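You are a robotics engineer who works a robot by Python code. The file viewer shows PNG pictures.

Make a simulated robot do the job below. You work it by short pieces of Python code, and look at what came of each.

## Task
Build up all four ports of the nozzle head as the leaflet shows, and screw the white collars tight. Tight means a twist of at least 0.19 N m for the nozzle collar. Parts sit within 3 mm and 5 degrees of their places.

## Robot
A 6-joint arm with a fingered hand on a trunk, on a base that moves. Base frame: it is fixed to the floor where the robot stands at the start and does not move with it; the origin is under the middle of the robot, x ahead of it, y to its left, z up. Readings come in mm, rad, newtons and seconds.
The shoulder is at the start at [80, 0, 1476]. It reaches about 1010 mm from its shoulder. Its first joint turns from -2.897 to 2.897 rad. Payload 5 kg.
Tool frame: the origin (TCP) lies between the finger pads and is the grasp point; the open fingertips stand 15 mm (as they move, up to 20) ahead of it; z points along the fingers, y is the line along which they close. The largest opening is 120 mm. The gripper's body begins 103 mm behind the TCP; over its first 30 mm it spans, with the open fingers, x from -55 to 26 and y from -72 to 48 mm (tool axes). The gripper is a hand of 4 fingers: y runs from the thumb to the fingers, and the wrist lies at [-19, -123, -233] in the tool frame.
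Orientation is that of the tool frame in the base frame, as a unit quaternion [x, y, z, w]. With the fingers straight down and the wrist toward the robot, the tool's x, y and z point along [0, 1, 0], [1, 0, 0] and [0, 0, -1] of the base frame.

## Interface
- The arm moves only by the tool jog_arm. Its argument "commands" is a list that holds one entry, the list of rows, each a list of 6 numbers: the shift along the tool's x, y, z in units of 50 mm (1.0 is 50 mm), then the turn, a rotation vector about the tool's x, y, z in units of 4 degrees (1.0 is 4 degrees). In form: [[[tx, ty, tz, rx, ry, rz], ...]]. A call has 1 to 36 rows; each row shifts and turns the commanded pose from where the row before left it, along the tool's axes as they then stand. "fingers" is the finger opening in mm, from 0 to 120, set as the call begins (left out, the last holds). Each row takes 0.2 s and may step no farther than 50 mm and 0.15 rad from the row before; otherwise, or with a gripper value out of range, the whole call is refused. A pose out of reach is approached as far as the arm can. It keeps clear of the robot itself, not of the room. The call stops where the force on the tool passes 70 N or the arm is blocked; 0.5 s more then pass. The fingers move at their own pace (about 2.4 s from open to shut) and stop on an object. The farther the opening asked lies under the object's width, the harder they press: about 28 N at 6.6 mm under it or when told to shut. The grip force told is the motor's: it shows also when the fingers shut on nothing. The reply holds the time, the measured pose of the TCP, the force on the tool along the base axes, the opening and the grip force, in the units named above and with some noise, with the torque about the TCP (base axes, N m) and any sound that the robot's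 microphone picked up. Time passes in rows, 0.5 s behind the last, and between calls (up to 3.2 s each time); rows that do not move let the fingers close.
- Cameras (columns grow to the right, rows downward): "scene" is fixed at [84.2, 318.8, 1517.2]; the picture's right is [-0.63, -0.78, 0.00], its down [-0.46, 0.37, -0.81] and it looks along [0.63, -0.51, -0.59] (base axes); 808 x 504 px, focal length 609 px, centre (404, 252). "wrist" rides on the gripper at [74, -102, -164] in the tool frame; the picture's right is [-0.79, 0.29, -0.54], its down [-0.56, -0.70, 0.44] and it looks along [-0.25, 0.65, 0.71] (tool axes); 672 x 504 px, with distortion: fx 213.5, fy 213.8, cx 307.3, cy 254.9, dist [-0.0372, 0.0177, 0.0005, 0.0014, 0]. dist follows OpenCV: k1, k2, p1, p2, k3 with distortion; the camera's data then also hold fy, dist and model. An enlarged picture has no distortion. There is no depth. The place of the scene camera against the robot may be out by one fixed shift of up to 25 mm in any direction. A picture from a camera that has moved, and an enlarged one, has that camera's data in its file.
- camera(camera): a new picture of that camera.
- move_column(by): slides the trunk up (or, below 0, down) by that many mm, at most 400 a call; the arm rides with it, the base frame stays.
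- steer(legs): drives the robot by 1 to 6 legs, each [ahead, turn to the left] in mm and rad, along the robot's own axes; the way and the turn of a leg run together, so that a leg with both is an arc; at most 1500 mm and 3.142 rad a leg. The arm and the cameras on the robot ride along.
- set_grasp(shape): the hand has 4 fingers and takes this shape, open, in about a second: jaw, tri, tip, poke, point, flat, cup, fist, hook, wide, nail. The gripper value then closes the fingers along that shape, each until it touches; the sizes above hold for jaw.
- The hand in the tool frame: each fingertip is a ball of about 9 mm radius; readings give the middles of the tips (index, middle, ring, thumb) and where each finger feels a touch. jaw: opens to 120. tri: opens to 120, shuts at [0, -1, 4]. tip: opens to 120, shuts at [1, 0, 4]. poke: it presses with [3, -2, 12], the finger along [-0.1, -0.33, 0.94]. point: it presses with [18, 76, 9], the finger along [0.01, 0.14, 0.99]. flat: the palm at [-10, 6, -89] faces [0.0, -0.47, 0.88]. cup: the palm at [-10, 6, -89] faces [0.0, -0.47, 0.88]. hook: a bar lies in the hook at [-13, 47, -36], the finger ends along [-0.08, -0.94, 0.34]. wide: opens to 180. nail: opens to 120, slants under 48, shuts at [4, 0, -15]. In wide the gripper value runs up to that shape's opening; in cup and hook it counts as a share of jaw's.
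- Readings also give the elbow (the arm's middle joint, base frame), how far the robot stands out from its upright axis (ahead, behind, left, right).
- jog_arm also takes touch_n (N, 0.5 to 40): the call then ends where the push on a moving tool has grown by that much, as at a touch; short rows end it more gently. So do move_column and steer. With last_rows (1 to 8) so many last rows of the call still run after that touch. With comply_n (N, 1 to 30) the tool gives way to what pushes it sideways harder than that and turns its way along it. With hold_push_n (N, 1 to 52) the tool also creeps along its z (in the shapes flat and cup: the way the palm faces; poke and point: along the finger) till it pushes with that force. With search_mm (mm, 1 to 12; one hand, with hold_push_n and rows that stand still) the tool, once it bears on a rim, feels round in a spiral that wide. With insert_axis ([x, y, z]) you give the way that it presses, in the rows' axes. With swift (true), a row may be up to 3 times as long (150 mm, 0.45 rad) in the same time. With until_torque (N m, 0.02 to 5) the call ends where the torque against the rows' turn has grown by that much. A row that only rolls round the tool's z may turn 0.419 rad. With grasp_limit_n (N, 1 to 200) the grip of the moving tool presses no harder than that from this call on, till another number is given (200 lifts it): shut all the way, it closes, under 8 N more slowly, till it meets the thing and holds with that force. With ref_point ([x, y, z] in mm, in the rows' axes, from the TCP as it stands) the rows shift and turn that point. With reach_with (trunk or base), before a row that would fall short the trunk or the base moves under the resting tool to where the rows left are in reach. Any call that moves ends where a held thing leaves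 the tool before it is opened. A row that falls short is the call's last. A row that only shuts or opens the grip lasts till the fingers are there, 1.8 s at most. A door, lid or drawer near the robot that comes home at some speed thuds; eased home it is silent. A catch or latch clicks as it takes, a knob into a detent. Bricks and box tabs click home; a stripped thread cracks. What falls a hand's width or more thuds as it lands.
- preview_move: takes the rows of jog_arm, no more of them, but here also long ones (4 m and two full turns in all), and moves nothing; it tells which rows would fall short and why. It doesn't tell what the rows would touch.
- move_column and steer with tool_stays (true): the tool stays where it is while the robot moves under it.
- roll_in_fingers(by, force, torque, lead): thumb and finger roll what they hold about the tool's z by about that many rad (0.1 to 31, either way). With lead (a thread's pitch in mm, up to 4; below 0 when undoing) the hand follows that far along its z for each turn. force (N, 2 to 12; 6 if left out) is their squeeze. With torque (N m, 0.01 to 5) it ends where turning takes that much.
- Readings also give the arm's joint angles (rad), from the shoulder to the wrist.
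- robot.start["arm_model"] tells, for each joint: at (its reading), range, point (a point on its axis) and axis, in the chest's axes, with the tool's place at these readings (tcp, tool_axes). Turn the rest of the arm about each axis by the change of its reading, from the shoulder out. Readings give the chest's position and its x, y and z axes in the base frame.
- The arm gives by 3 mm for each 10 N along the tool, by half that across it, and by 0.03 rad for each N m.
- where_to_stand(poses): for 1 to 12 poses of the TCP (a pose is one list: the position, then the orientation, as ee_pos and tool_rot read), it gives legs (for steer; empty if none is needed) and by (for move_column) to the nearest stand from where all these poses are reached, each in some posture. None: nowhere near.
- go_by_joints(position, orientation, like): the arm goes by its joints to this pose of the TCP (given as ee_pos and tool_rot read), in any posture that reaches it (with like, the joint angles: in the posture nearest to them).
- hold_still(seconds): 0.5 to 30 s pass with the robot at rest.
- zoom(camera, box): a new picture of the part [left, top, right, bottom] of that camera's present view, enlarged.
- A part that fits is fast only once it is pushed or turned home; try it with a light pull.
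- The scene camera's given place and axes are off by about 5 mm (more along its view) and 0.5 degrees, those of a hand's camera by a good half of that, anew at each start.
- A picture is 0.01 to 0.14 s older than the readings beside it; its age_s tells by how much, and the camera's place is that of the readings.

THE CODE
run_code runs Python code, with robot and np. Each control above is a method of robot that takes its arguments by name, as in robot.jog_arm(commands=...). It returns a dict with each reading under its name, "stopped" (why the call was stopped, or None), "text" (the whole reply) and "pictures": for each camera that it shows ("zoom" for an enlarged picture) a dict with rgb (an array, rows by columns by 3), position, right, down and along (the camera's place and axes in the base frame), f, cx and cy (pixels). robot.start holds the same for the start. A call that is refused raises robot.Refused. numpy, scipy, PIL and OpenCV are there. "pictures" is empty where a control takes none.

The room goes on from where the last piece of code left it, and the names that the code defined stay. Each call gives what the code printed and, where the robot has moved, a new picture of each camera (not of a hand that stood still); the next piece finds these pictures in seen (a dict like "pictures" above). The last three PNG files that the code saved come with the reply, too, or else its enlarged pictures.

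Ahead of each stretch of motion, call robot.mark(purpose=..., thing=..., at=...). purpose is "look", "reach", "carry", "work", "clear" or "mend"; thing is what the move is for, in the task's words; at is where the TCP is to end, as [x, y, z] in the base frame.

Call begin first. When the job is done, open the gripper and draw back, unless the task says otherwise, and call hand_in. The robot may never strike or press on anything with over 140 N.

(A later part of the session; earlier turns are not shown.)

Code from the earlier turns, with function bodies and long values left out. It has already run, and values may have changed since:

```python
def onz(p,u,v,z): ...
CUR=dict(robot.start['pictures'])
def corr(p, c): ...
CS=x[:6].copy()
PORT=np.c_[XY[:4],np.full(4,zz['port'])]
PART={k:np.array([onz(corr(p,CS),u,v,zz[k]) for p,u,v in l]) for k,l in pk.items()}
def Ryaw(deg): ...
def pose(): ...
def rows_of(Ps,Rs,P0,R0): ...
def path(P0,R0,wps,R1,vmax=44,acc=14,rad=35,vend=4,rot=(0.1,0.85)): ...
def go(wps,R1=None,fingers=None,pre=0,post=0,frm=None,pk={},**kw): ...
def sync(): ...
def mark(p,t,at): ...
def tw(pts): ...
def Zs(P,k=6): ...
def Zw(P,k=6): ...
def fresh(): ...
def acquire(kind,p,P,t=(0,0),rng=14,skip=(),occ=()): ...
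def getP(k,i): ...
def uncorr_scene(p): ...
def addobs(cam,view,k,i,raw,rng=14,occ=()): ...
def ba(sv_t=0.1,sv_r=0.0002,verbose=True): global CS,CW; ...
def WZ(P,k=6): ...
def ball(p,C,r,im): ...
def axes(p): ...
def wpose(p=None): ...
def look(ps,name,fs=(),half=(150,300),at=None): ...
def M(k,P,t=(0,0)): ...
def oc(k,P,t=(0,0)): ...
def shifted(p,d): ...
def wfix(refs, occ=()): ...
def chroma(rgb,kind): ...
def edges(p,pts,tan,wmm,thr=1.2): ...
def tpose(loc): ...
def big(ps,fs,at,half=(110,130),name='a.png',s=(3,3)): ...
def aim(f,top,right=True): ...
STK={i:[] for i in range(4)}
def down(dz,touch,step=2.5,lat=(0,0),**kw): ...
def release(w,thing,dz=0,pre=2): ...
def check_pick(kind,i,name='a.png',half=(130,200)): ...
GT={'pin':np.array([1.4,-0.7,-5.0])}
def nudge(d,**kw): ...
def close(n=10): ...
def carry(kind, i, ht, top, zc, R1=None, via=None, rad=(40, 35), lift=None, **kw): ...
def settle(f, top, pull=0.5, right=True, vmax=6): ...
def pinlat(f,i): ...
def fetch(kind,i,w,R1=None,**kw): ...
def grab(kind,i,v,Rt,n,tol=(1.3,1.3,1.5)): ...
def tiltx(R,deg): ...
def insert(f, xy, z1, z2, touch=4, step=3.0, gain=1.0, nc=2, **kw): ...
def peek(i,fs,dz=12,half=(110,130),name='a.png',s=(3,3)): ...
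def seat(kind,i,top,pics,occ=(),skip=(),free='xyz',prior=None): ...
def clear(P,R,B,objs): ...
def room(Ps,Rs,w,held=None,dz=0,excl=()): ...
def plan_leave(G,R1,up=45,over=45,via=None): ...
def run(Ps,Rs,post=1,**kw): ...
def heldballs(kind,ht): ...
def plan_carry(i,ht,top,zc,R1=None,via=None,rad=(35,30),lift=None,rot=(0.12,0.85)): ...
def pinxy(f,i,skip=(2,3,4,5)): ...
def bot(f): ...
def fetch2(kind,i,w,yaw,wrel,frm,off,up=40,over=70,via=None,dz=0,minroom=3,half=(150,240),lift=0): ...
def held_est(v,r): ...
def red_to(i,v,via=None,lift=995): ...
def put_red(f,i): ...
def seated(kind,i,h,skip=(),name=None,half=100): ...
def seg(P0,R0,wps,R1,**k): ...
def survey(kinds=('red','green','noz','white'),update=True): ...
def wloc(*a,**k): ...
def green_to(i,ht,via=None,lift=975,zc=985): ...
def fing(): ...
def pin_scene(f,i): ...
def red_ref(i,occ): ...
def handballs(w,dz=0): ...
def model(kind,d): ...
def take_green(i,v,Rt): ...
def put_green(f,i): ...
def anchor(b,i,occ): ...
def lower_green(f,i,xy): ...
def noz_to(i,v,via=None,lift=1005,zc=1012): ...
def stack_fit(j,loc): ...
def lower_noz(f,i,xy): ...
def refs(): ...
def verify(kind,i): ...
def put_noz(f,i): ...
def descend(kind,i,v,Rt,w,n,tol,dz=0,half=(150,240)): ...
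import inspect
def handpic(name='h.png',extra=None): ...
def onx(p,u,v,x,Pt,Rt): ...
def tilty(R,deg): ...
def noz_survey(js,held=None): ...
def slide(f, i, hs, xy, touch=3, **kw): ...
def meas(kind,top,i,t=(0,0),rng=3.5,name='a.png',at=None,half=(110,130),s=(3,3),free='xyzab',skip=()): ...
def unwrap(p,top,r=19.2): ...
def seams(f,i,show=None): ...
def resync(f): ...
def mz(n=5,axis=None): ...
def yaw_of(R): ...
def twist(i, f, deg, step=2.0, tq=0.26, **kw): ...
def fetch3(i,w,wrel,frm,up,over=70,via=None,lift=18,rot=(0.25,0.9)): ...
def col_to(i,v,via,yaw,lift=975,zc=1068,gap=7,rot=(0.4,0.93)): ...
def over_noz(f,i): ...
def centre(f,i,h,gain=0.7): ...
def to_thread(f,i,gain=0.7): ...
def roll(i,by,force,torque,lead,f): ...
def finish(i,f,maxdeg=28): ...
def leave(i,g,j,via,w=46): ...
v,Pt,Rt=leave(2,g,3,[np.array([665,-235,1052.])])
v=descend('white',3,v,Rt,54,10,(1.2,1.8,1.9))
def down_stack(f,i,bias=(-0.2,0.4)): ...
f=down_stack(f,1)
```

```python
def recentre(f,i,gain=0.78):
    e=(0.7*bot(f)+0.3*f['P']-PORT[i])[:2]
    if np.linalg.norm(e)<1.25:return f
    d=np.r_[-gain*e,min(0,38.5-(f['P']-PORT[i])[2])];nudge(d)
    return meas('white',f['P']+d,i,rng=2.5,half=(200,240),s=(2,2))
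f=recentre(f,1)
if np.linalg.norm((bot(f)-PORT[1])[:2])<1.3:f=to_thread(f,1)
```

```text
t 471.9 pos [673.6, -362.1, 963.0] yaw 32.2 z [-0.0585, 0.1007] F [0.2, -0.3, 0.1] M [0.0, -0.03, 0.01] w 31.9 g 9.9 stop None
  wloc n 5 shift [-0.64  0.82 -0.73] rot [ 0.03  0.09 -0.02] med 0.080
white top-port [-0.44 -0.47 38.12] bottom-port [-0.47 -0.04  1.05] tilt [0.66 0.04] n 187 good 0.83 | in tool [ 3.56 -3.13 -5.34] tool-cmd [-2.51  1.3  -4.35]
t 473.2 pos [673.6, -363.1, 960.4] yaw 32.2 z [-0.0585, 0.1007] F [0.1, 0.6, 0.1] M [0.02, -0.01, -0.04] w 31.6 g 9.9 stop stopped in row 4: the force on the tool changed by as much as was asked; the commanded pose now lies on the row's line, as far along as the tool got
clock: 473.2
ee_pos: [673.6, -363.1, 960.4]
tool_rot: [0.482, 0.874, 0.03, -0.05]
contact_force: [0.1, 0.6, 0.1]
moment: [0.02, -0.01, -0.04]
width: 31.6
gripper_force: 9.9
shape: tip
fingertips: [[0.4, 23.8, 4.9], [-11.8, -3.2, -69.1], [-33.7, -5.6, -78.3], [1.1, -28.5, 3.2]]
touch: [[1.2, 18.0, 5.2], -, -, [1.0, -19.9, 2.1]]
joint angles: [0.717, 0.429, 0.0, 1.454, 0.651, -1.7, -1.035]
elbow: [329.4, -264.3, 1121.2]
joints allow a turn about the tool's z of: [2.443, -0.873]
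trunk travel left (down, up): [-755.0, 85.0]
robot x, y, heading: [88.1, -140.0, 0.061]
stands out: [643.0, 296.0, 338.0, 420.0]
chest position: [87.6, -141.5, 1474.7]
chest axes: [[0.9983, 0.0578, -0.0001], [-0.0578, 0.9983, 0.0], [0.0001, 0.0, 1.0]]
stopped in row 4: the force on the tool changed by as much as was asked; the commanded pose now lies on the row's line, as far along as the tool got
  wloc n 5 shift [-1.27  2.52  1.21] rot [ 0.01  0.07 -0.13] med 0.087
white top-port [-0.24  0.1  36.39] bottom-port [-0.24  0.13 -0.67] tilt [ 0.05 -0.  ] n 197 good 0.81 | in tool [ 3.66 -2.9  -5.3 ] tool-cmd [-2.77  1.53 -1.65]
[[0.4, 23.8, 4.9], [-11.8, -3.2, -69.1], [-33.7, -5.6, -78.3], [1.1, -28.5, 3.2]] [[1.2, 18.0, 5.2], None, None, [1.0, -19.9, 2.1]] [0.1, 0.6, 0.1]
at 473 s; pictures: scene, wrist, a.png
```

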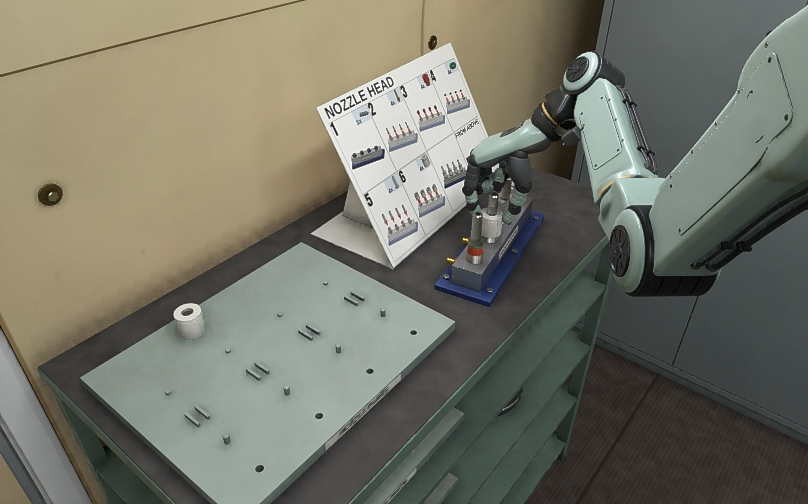

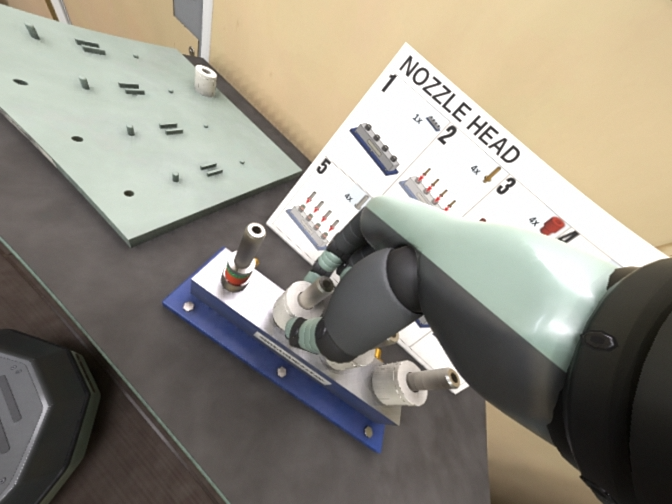

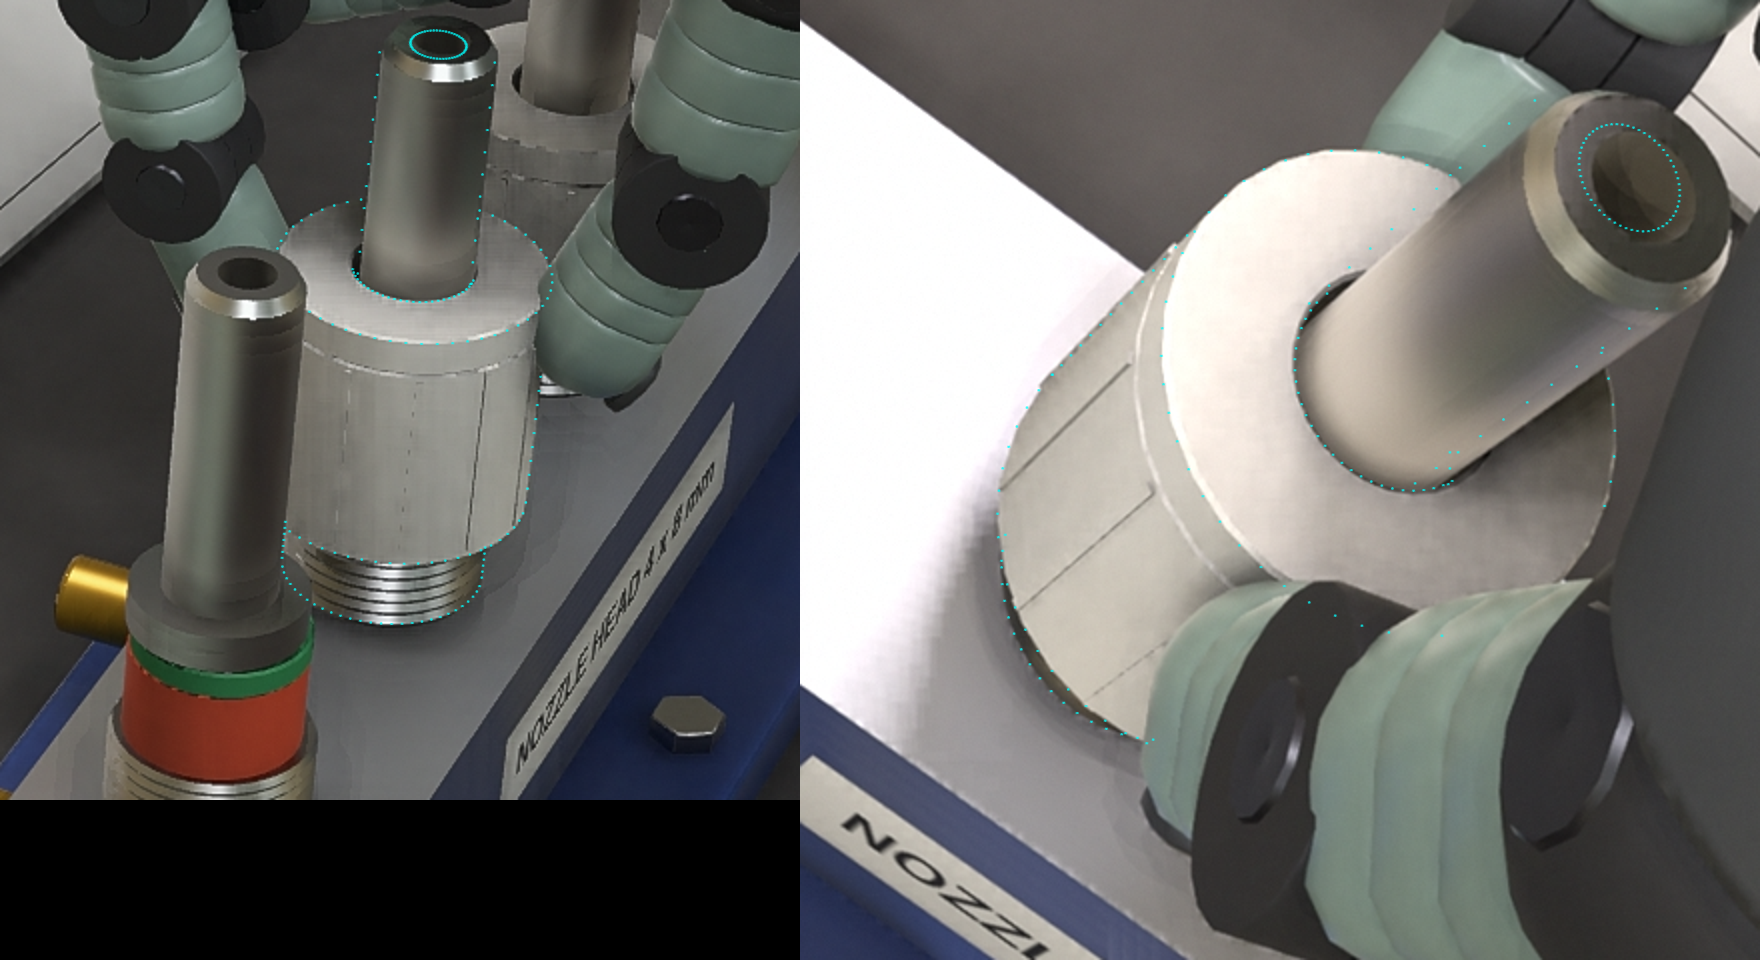

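```python
seams(f,1)
f=roll(1,14.5,6,None,2.7,f)
```

```text
seams [[(82.2, 11), (168.0, 33), (199.8, 7)], [(139.5, 34), (170.5, 31), (198.0, 7)]]
t 515.0 pos [674.6, -362.0, 955.5] yaw 32.0 z [-0.0573, 0.1025] F [-0.2, 0.3, 0.6] M [-0.02, 0.02, 0.0] w 40.9 g 0.0 stop it turns too hard, or the strokes slip, at about 0.26 N m
['clock: 515.0', 'ee_pos: [674.6, -362.0, 955.5]', 'contact_force: [-0.2, 0.3, 0.6]', 'moment: [-0.02, 0.02, 0.0]', 'width: 40.9', 'gripper_force: 0.0', 'shape: tip', 'fingertips: [[2.3, 28.4, 4.9], [-11.1, -2.2, -60.6], [-34.0, -7.0, -70.7], [-1.5, -31.5, 2.8]]', 'fingers rolled: 14.155', 'strokes: 21', 'stopped: it turns too hard, or the strokes slip, at about 0.26 N m']
  wloc n 5 shift [-0.48  1.2   0.31] rot [ 0.09  0.08 -0.06] med 0.092
white top-port [-0.29  0.14 30.52] bottom-port [-0.28  0.08 -6.55] tilt [-0.09 -0.  ] n 215 good 0.88 | in tool [ 2.78 -2.57 -4.39] tool-cmd [-3.51  2.03 -9.22]
collar moved [-0.04  0.04 -5.88] tool moved (seen) [-0.74  0.5  -4.87]
  seams [[(82.2, 10), (90.2, 3), (149.0, 15), (179.8, 30)], [(119.0, 6), (151.0, 38), (182.0, 6), (209.5, 10), (217.2, 2)]]
at 515 s; pictures: scene, wrist, a.png
```

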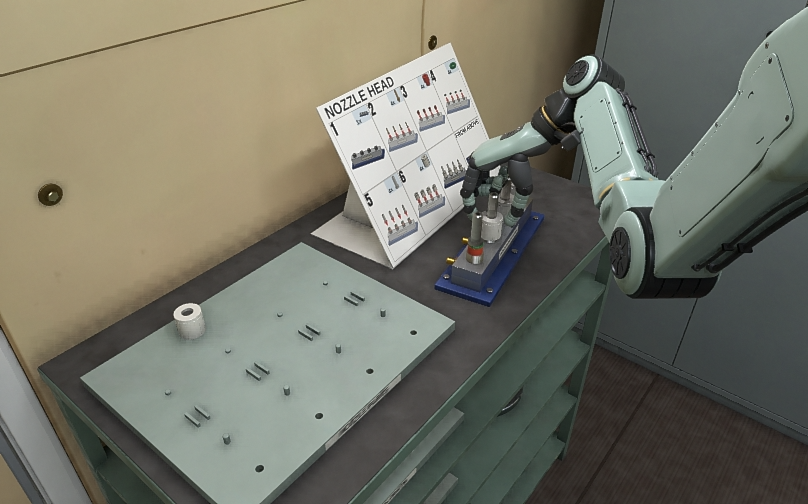

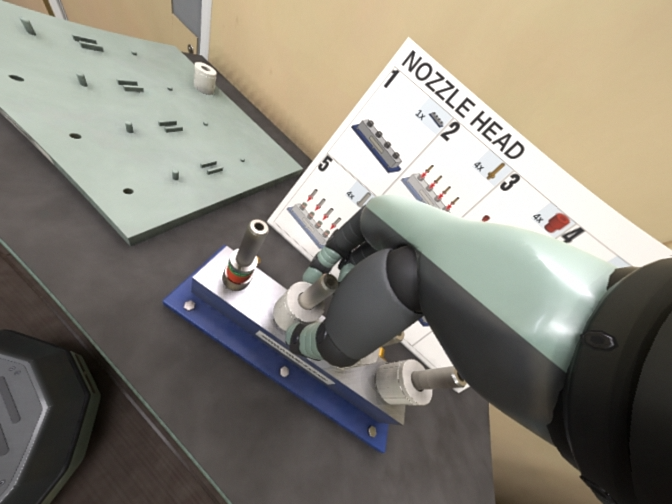

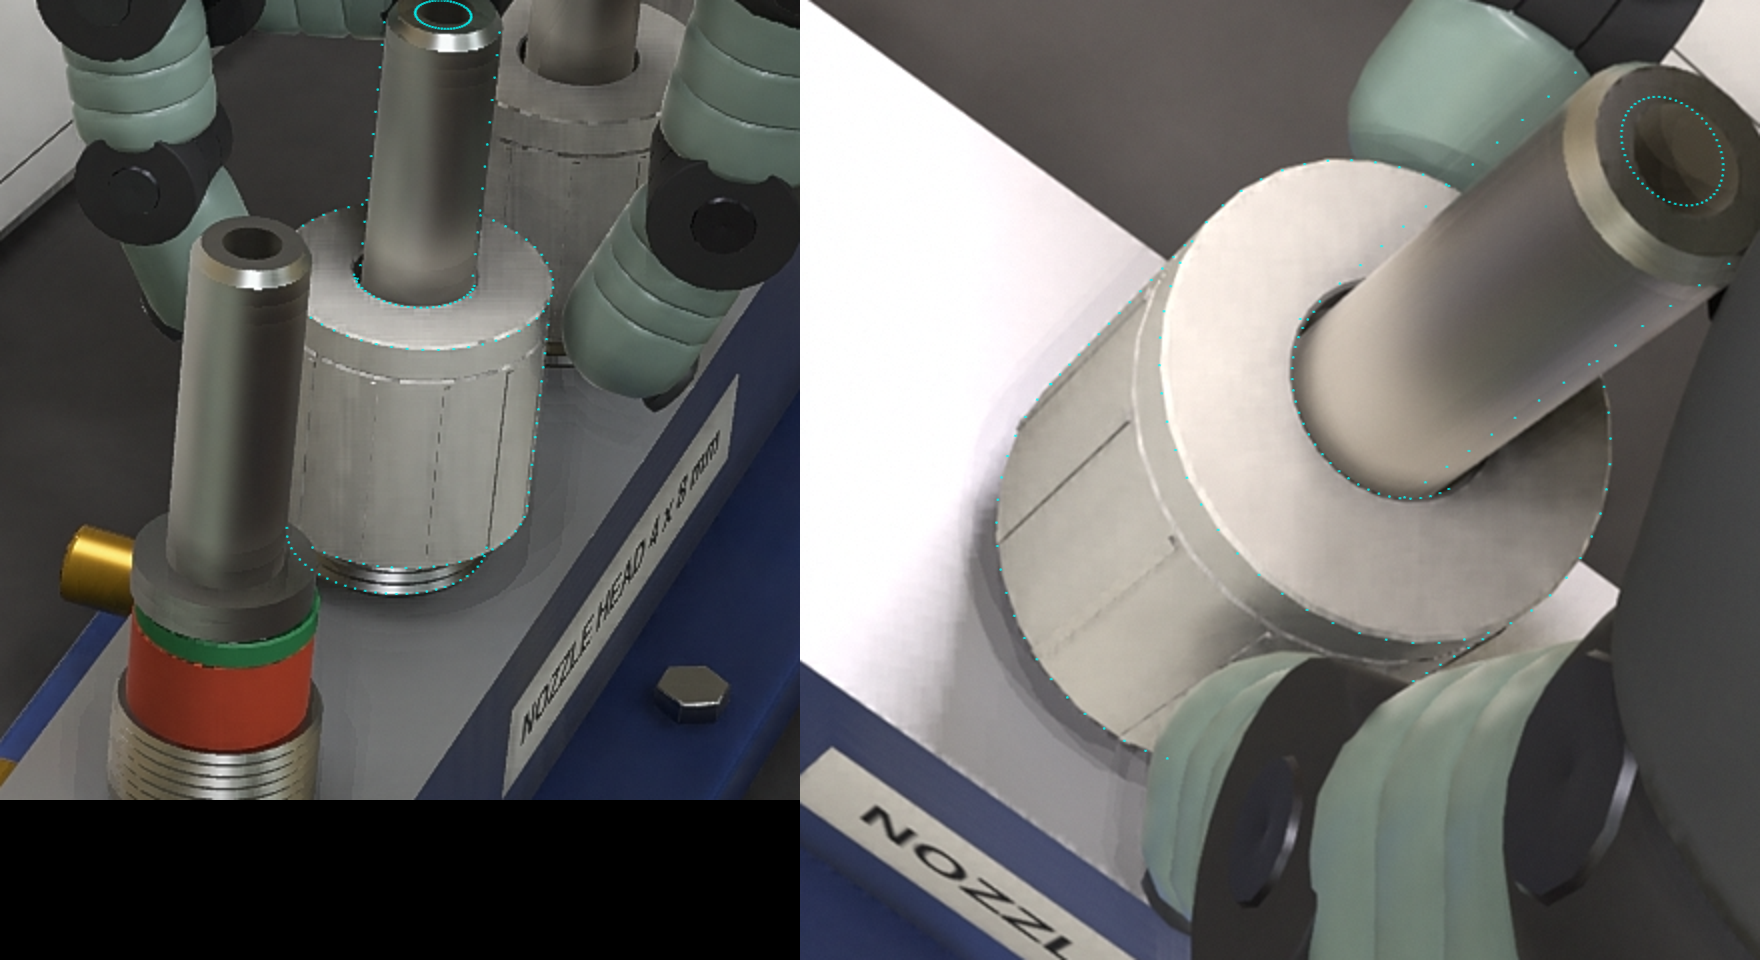

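```python
g,m=finish(1,f,maxdeg=20)
```

```text
t 516.3 pos [674.8, -362.4, 955.3] yaw 31.9 z [-0.0572, 0.1025] F [0.1, -2.3, -0.1] M [-0.06, 0.02, -0.06] w 31.6 g 22.2 stop None
    [2.1, 24.2, 5.0] [0.4, -27.2, 2.8] [[2.4, 17.7, 4.5], None, None, [1.2, -20.3, 4.4]] [0.4, -0.74, 0.39]
   before -0.04 [0.23, -1.46, 0.08]
t 519.8 pos [673.4, -363.6, 954.7] yaw 23.8 z [-0.0448, 0.1032] F [-0.7, -1.4, -0.1] M [-0.01, 0.03, 0.27] w 29.4 g 22.2 stop stopped in row 10: the torque grew by the amount asked; the commanded pose is now the measured one
clock: 519.8
ee_pos: [673.4, -363.6, 954.7]
tool_rot: [0.545, 0.836, 0.031, -0.047]
contact_force: [-0.7, -1.4, -0.1]
moment: [-0.01, 0.03, 0.27]
width: 29.4
gripper_force: 22.2
shape: tip
fingertips: [[0.9, 22.9, 5.2], [-11.8, -1.7, -70.1], [-33.4, -5.3, -78.1], [-2.9, -27.4, 2.9]]
touch: [[2.0, 16.8, 4.9], -, -, [1.5, -20.7, 3.9]]
joint angles: [0.712, 0.377, 0.0, 1.522, 0.609, -1.627, -0.911]
elbow: [315.2, -252.4, 1109.1]
joints allow a turn about the tool's z of: [2.443, -1.571]
trunk travel left (down, up): [-755.0, 85.0]
robot x, y, heading: [88.1, -140.0, 0.061]
stands out: [637.0, 296.0, 338.0, 404.0]
chest position: [86.7, -142.5, 1474.9]
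chest axes: [[0.9983, 0.0579, -0.0001], [-0.0579, 0.9983, 0.0002], [0.0001, -0.0002, 1.0]]
stopped in row 10: the torque grew by the amount asked; the commanded pose is now the measured one
   hand turned 8.075562937961713
   moment [0.01 0.02 0.29] +- [0.02 0.02 0.02] force [-0.44 -1.65 -0.17] z list [0.26 0.32 0.29]
  wloc n 4 shift [-0.84  1.73  0.18] rot [ 0.1   0.06 -0.02] med 0.079
white top-port [-0.23  0.17 30.46] bottom-port [-0.23  0.1  -6.61] tilt [-0.11  0.01] n 197 good 0.84 | in tool [ 4.7  -2.94 -4.77] tool-cmd [-1.07 -0.04 -4.24]
  seams [[(82.5, 11), (89.5, 7), (147.8, 16), (178.8, 30)], [(119.0, 3), (150.2, 37), (181.8, 2)]]
at 521 s; pictures: scene, wrist, a.png
```

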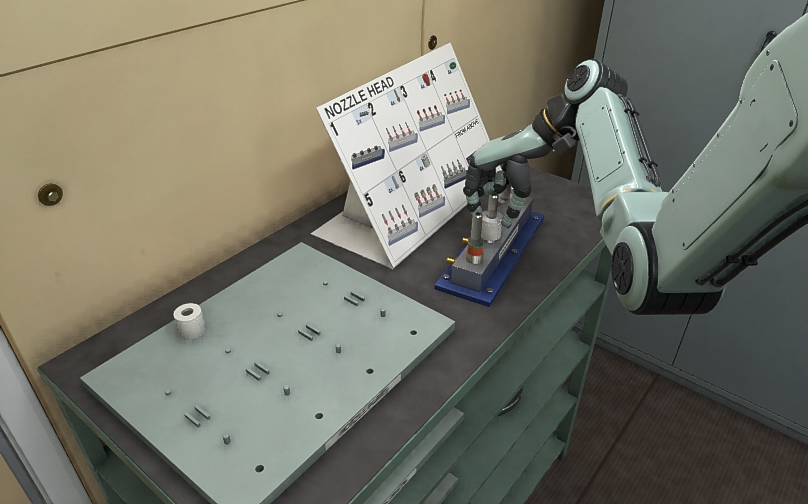

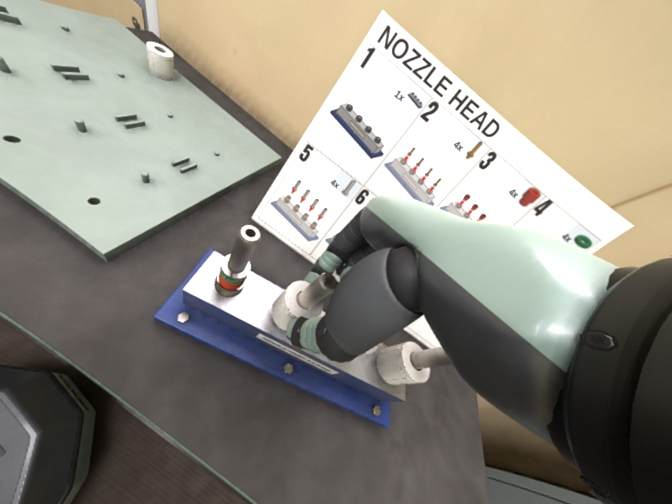

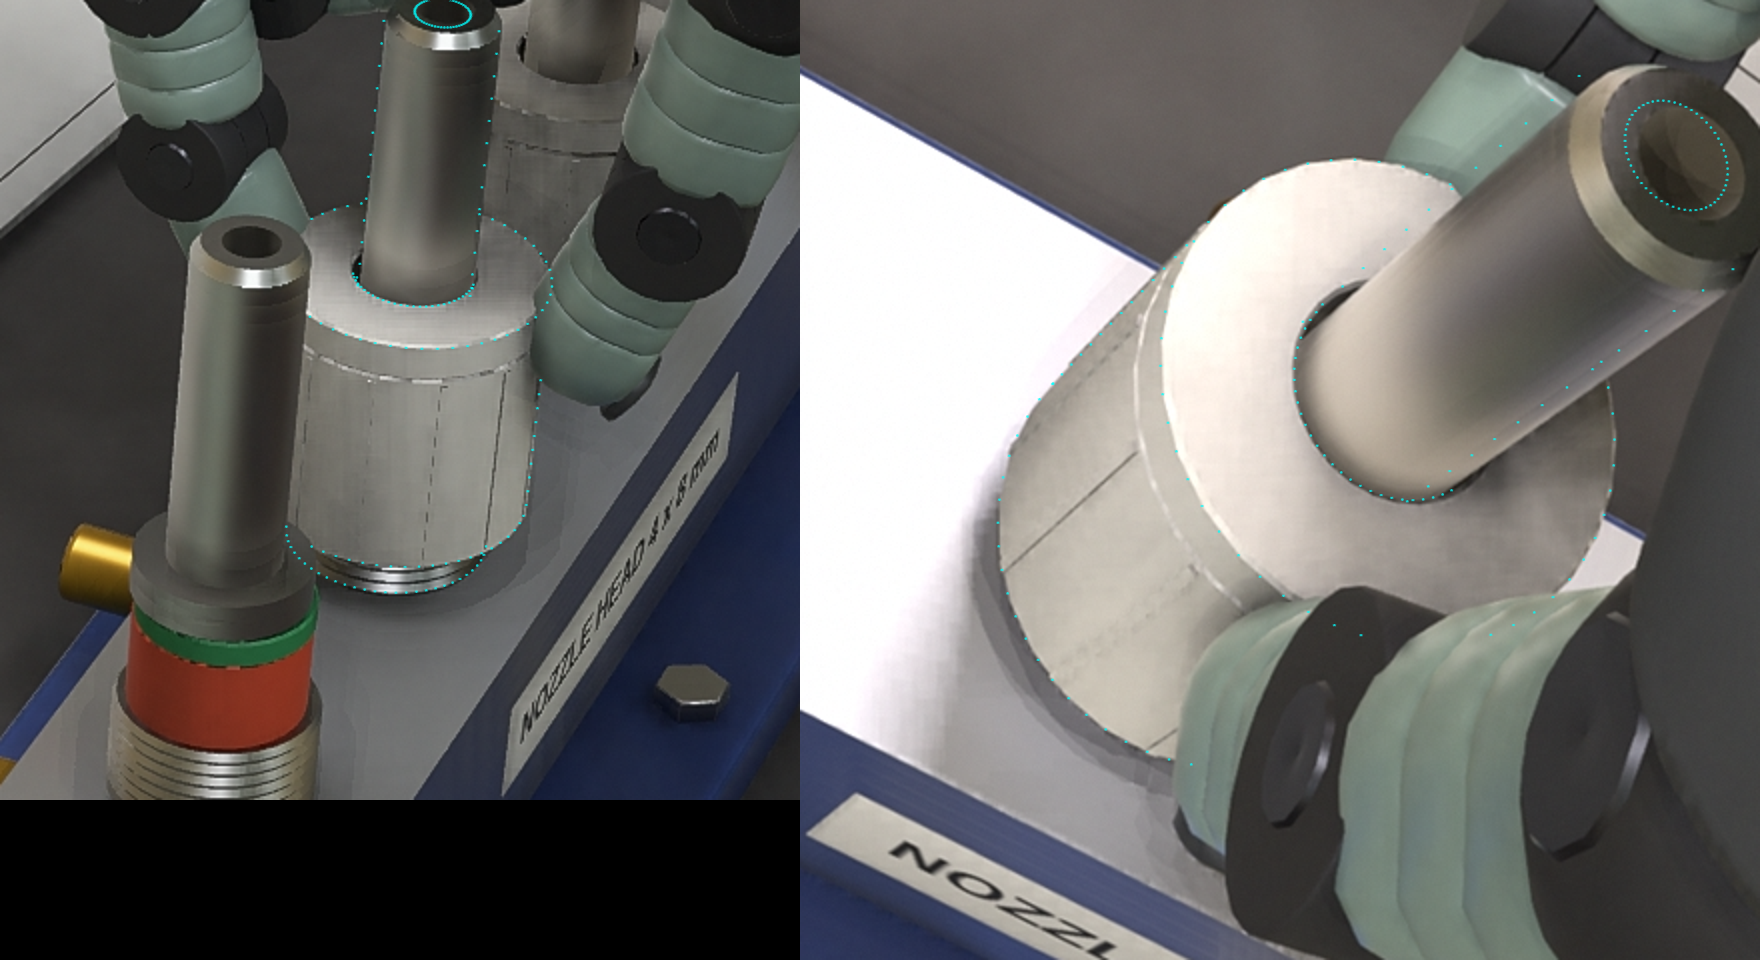

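```python
STK[1].append(('white',np.r_[PORT[1][:2],g['P'][2]]))
sc=corr(CUR['scene'],CS)
E=[onz(sc,u,v_,869) for u,v_ in((42,366),(180,288),(320,207))];print('table far edge',np.round(E))
d_=E[2]-E[0];n_=np.array([-d_[1],d_[0],0]);n_/=np.linalg.norm(n_);dist=abs((PART['white'][2]-E[0])@n_);print('collar to far edge',dist)
if dist>85:v,Pt,Rt=leave(1,g,2,[np.array([672,-225,1052.])])
```

```text
table far edge [[ 885.  324.  869.]
 [ 932.  100.  869.]
 [1006. -222.  869.]]
collar to far edge 119.45038056034572
t 523.1 pos [673.4, -363.3, 954.7] yaw 23.3 z [-0.0399, 0.1028] F [0.1, -0.6, -0.5] M [-0.02, -0.02, 0.01] w 46.3 g 0.0 stop None
  wloc n 4 shift [-0.76  2.12  0.08] rot [-0.01  0.1  -0.03] med 0.075
white top-port [-0.22  0.15 30.49] bottom-port [-0.27  0.05 -6.58] tilt [-0.15  0.07] n 217 good 0.82 | in tool [ 3.98 -3.26 -4.77] tool-cmd [-2.1   2.73 -3.5 ]
  seams [[(82.5, 11), (89.5, 6), (148.0, 15), (178.5, 27)], [(119.0, 11), (150.2, 33), (178.0, 3)]]
noz 0 [-0.01  1.09 73.93] 306 0.9 was [ 0.    1.15 73.8 ]
[(677, -364, 959, 23), (677, -364, 966, 23), (677, -364, 984, 23), (677, -364, 1013, 23), (676, -357, 1051, 23), (675, -315, 1055, 23), (674, -272, 1053, 23), (679, -229, 1050, 24), (689, -188, 1045, 24), (702, -148, 1039, 24), (718, -108, 1032, 24), (734, -69, 1025, 24), (749, -30, 1018, 24), (765, 10, 1011, 24), (780, 49, 1004, 24), (795, 86, 998, 24), (806, 116, 989, 24), (811, 127, 967, 24), (811, 127, 949, 24), (811, 127, 939, 24), (811, 127, 936, 24)]
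  room: leaflet (92, array([ 713., -122., 1034.])) parts (6, 'noz', array([ 677., -364.,  959.])) held (999,)
t 527.7 pos [807.6, 127.6, 933.8] yaw 24.0 z [-0.0534, 0.1156] F [0.0, -0.8, -0.5] M [-0.01, 0.02, -0.01] w 53.4 g 0.1 stop None
   rows 21 meas-cmd [-3.2   0.68 -2.23]
  wloc n 1 shift [-1.8  -0.53  0.53] rot [-0.03  0.05 -0.05] med 0.072
white 2 top in tool [ 0.16 -1.54 13.73] tool-cmd [-2.9   1.35 -2.72] tips [0.1, 35.9, 4.9] [-0.3, -36.8, 4.6]
at 528 s; pictures: scene, wrist, a.png
```

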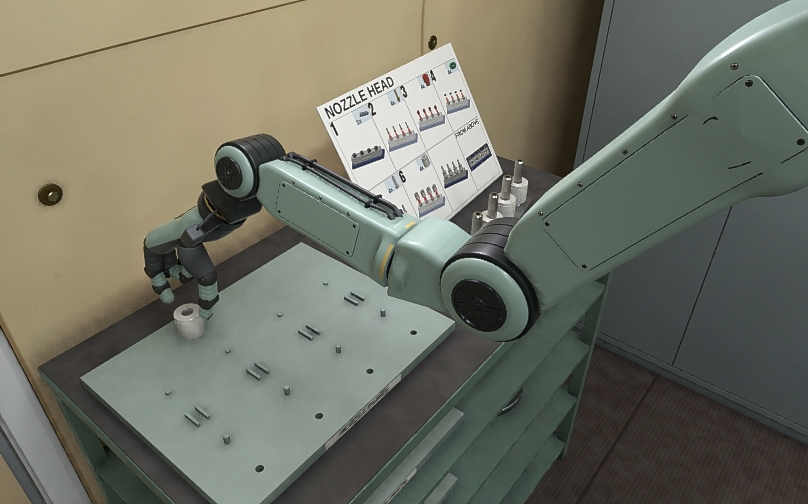

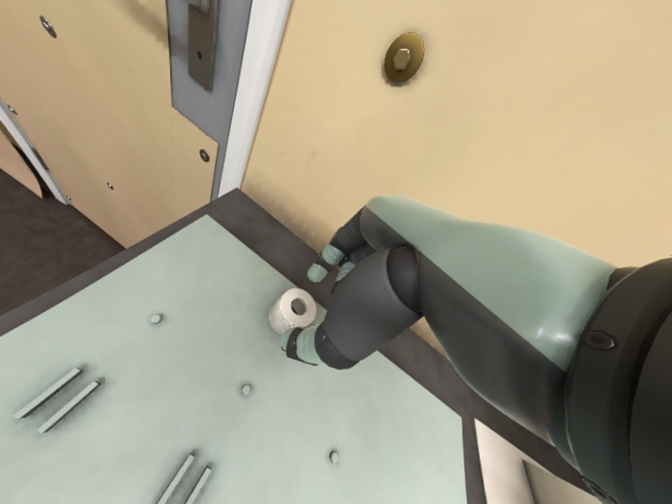

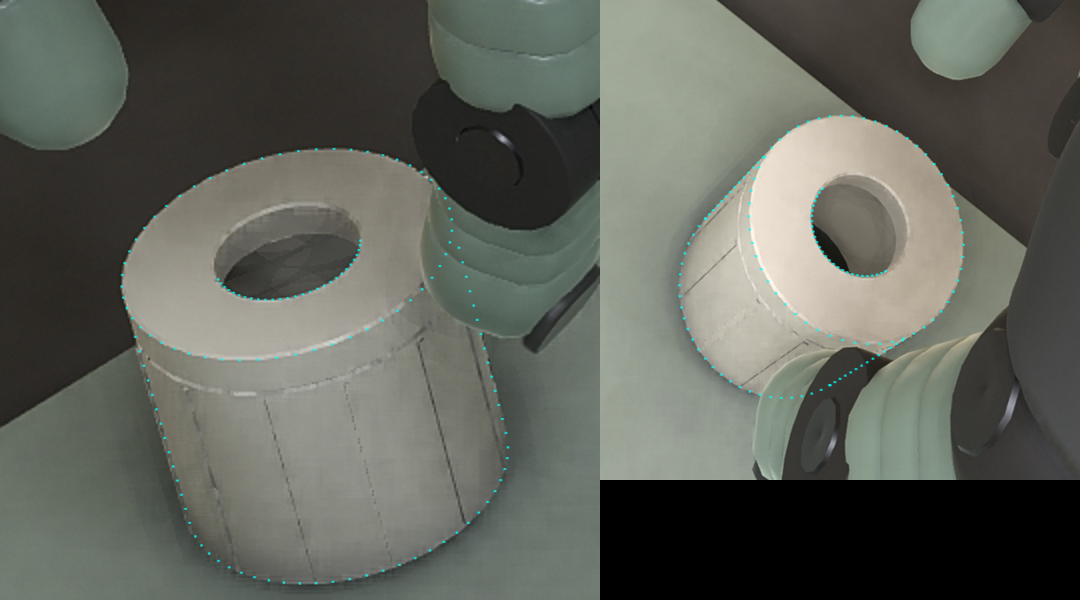

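```python
MEAN=np.array([-2.6,1.1,-3.5])
v=descend('white',2,v,Rt,54,10,(1.3,1.8,1.9));print(v)
```

```text
verify [-0.    0.01  0.  ] 121 0.98
  room: leaflet (210, array([811., 127., 917.])) parts (99, '', array([811., 127., 936.])) held (999,)
t 528.7 pos [807.3, 128.4, 912.9] yaw 24.0 z [-0.0534, 0.1156] F [0.1, -0.3, -0.6] M [0.01, 0.0, 0.02] w 53.4 g 0.0 stop None
   rows 4 meas-cmd [-3.35  1.37 -4.44]
  wloc n 1 shift [-0.95  0.9   0.43] rot [0.04 0.   0.01] med 0.069
white 2 top in tool [ 2.53 -1.74 -6.43] tool-cmd [-2.62  1.53 -4.33] tips [0.1, 35.9, 4.9] [-0.3, -36.8, 4.6]
t 530.0 pos [807.3, 128.4, 912.8] yaw 24.0 z [-0.0534, 0.1156] F [-0.4, 0.2, 0.0] M [0.01, 0.0, 0.01] w 34.7 g 9.6 stop None
    [1.1, 25.0, 4.6] [-0.1, -28.2, 3.3] [[1.8, 18.5, 5.0], None, None, [1.0, -21.2, 3.1]] [0.14, 0.07, 0.0]
[ 2.53 -1.74 -6.43]
at 530 s; pictures: scene, wrist, a.png
```

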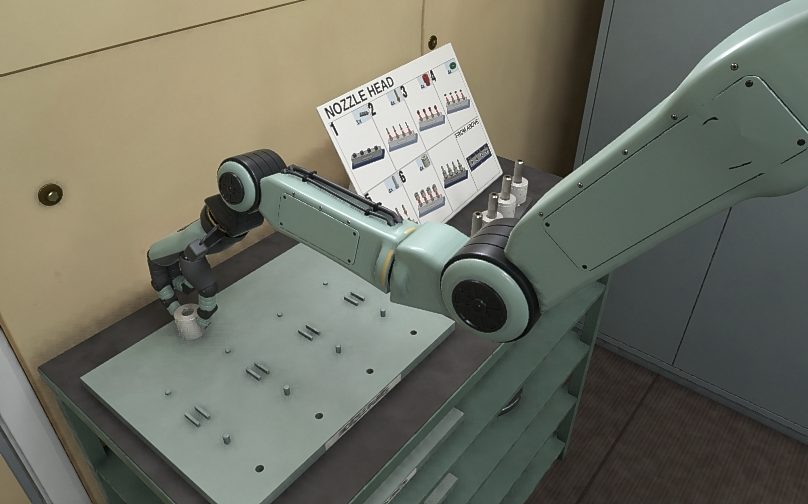

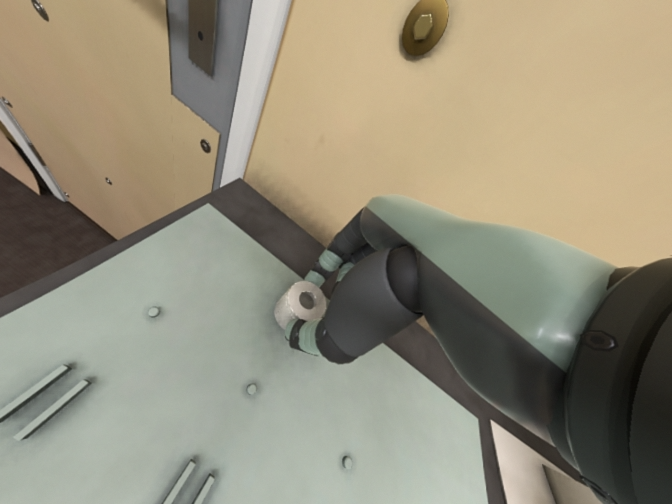

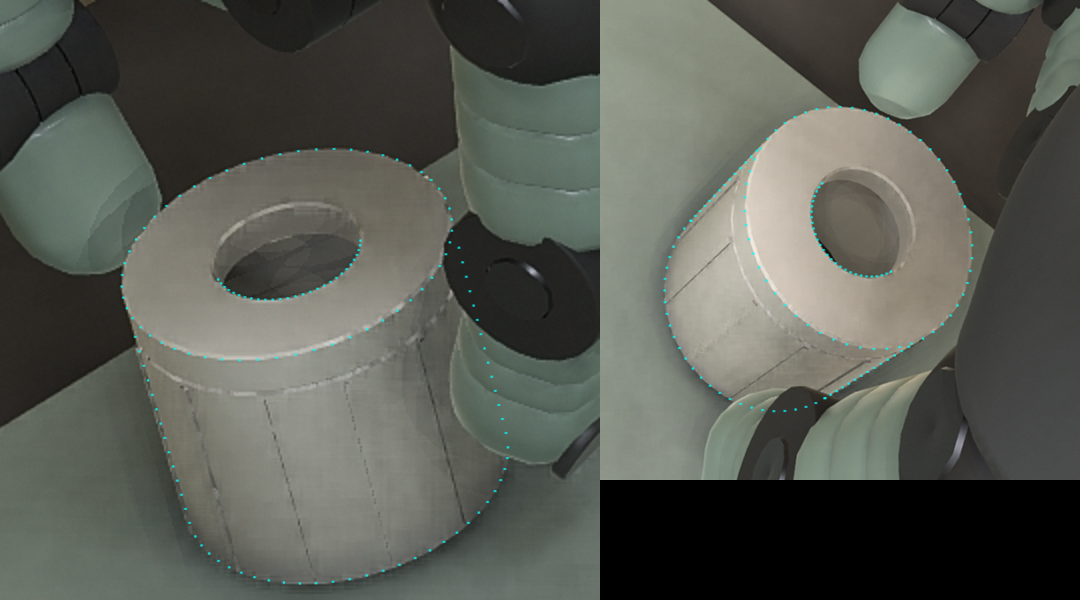

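```python
f=col_to(0,v,[np.array([676,-215,1060.])],32,rot=(0.4,0.9),zc=1063)
if f is not None and f['good']>0.7 and np.linalg.norm((bot(f)-STK[0][3][1])[:2])<5 and abs(np.degrees(f['t'])).max()<3:
    f=over_noz(f,0)
```

```text
[(811, 127, 917, 24), (811, 127, 923, 24), (811, 127, 937, 24), (810, 125, 960, 24), (802, 105, 980, 24), (788, 70, 989, 24), (774, 34, 998, 24), (760, -1, 1007, 24), (746, -37, 1016, 24), (732, -72, 1024, 25), (718, -107, 1033, 26), (704, -143, 1042, 28), (691, -178, 1050, 30), (677, -213, 1057, 31), (667, -243, 1061, 32), (658, -268, 1062, 32), (652, -287, 1063, 32), (648, -298, 1056, 32), (648, -300, 1047, 32), (648, -300, 1045, 32)]
every row is in reach
fingertips at the last pose, as now bent (base frame): [[666.0, -284.0, 1036.0
  room: leaflet (94, array([ 714., -119., 1036.])) parts (56, 'noz', array([ 648., -300., 1045.])) held (40, 'noz', array([ 648., -300., 1045.]))
t 534.5 pos [646.2, -298.4, 1040.7] yaw 32.0 z [-0.0699, 0.1004] F [0.7, -0.4, 0.7] M [0.02, -0.01, 0.03] w 33.4 g 10.0 stop None
   rows 20 meas-cmd [-1.71  1.16 -3.88]
[[1.1, 25.0, 4.6], [-11.3, -3.3, -69.9], [-34.2, -4.7, -78.5], [2.2, -28.4, 3.0]] [[2.7, 18.4, 4.9], None, None, [2.2, -19.6, 3.2]]
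  wloc n 6 shift [-0.05  1.13  0.99] rot [ 0.08  0.01 -0.04] med 0.084
white top-port [ -0.21   1.   117.72] bottom-port [-0.6   0.95 80.65] tilt [-0.07  0.61] n 239 good 0.87 | in tool [ 3.35 -1.89 -6.34] tool-cmd [-2.27  1.52 -3.83]
t 536.0 pos [644.3, -298.8, 1006.9] yaw 32.0 z [-0.0573, 0.1025] F [0.7, 0.5, -0.9] M [0.03, -0.03, 0.03] w 33.4 g 10.0 stop None
   rows 5 meas-cmd [-3.69  1.18 -3.02] [-0.12  0.2  -0.03]
  wloc n 5 shift [-2.47  1.51 -0.25] rot [ 0.14  0.25 -0.27] med 0.110
white top-port [-2.16  1.16 83.62] bottom-port [-1.24  1.18 46.56] tilt [ 0.04 -1.41] n 225 good 0.62 | in tool [ 3.8  -2.35 -7.67] tool-cmd [-3.62  2.08 -4.59]
   off nozzle [-2.15  0.07] 10.0
at 536 s; pictures: scene, wrist, a.png
```

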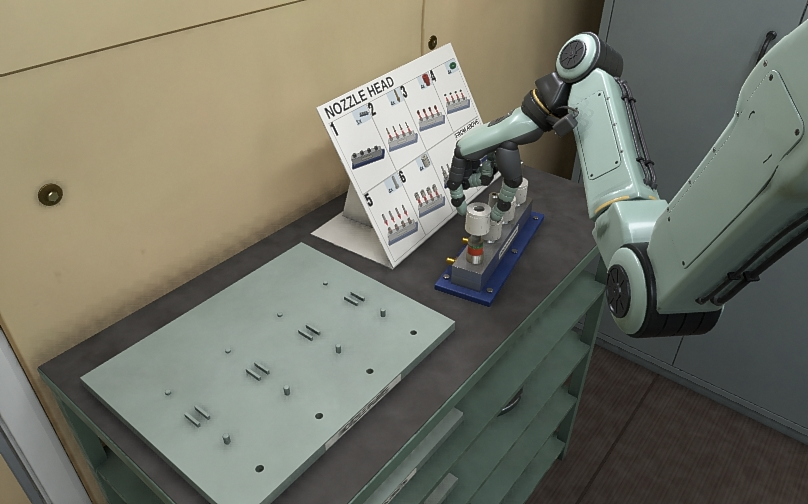

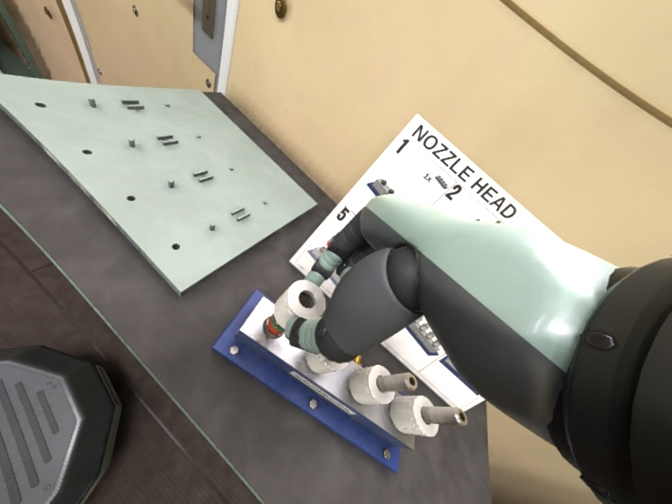

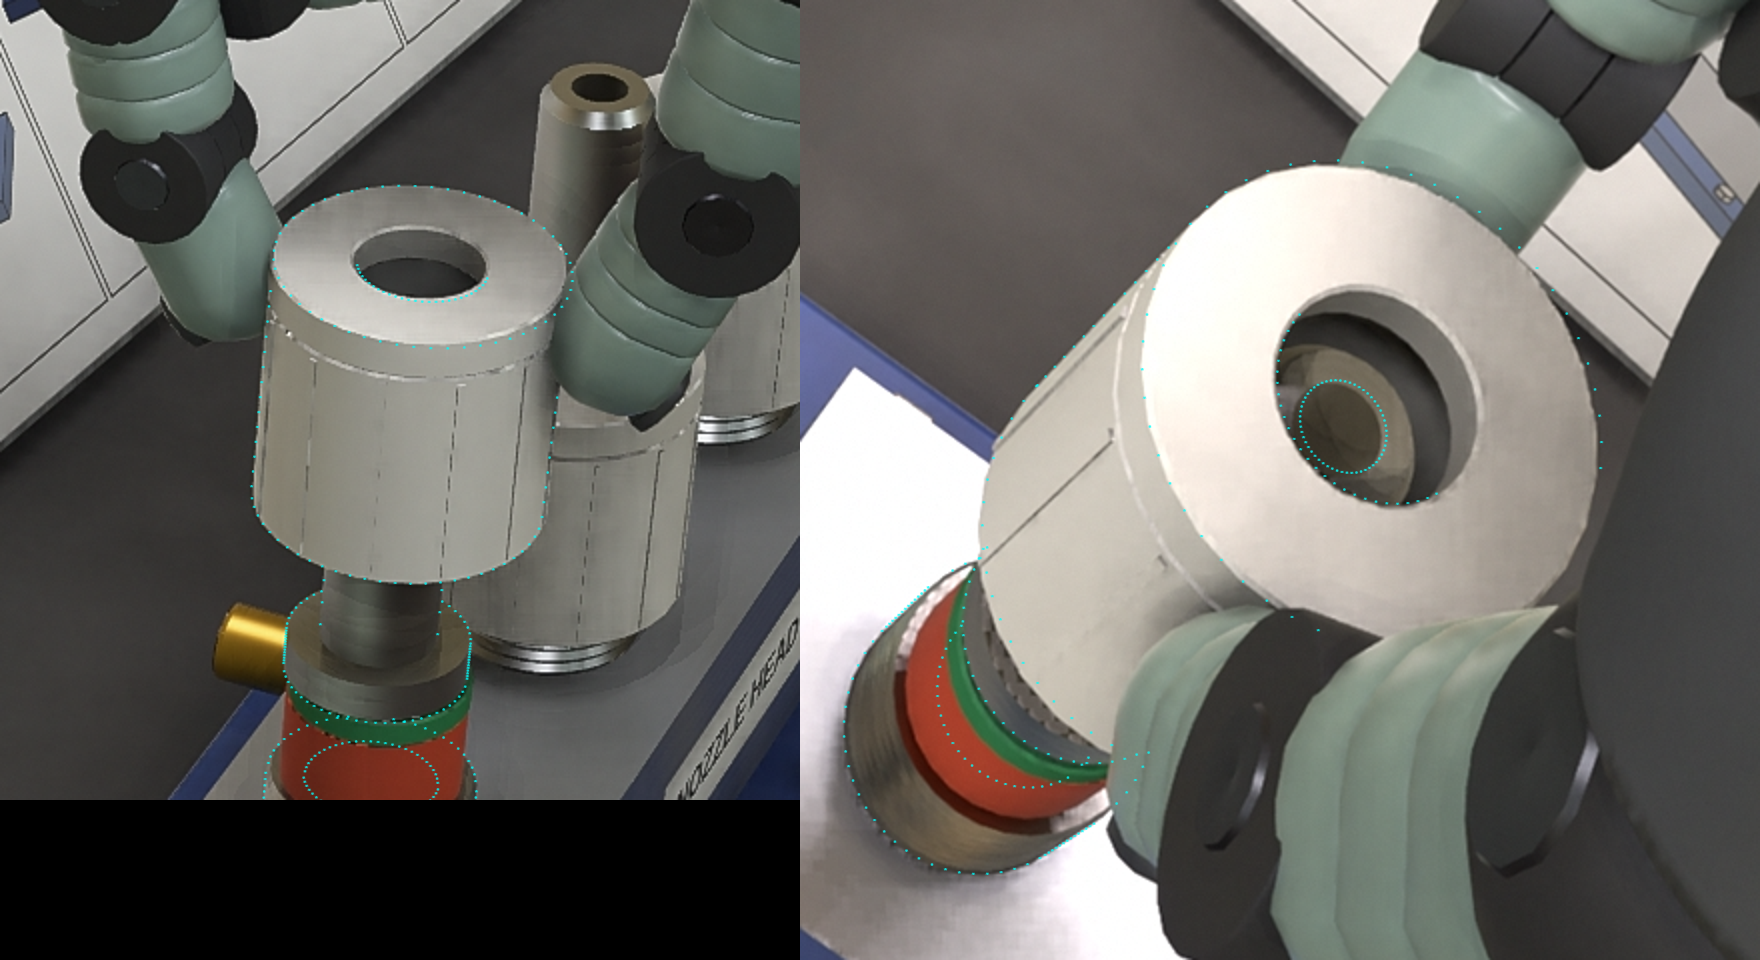

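```python
for j in (1,2,3):
    STK[j][4]=('white',np.r_[PORT[j][:2]+[-0.22,0.12],PORT[j][2]+30.45])
STK[1][3]=('noz',PORT[1]+[-0.9,-0.1,73.9]);STK[2][3]=('noz',PORT[2]+[-0.7,0.3,73.9])
_src=inspect.getsource(meas).replace("rf+=[STK[j][3] for j in range(4) if j!=i]+","rf+=[STK[j][3] for j in range(4) if len(STK[j])==4]+")
exec(_src)
f=meas('white',f['P']+[0.4,0,-0.3],0,rng=2,half=(200,240),s=(2,2));print((f['P']-STK[0][3][1])[:2])
```

```text
wloc n 4 shift [-0.99  1.36  0.99] rot [-0.04 -0.04 -0.13] med 0.088
white top-port [-1.52  1.03 83.44] bottom-port [-1.44  1.02 46.37] tilt [-0.02 -0.11] n 236 good 0.89 | in tool [ 3.56 -2.23 -6.99] tool-cmd [-3.23  2.02 -4.08]
[-1.51 -0.06]
at 536 s; pictures: a.png
```

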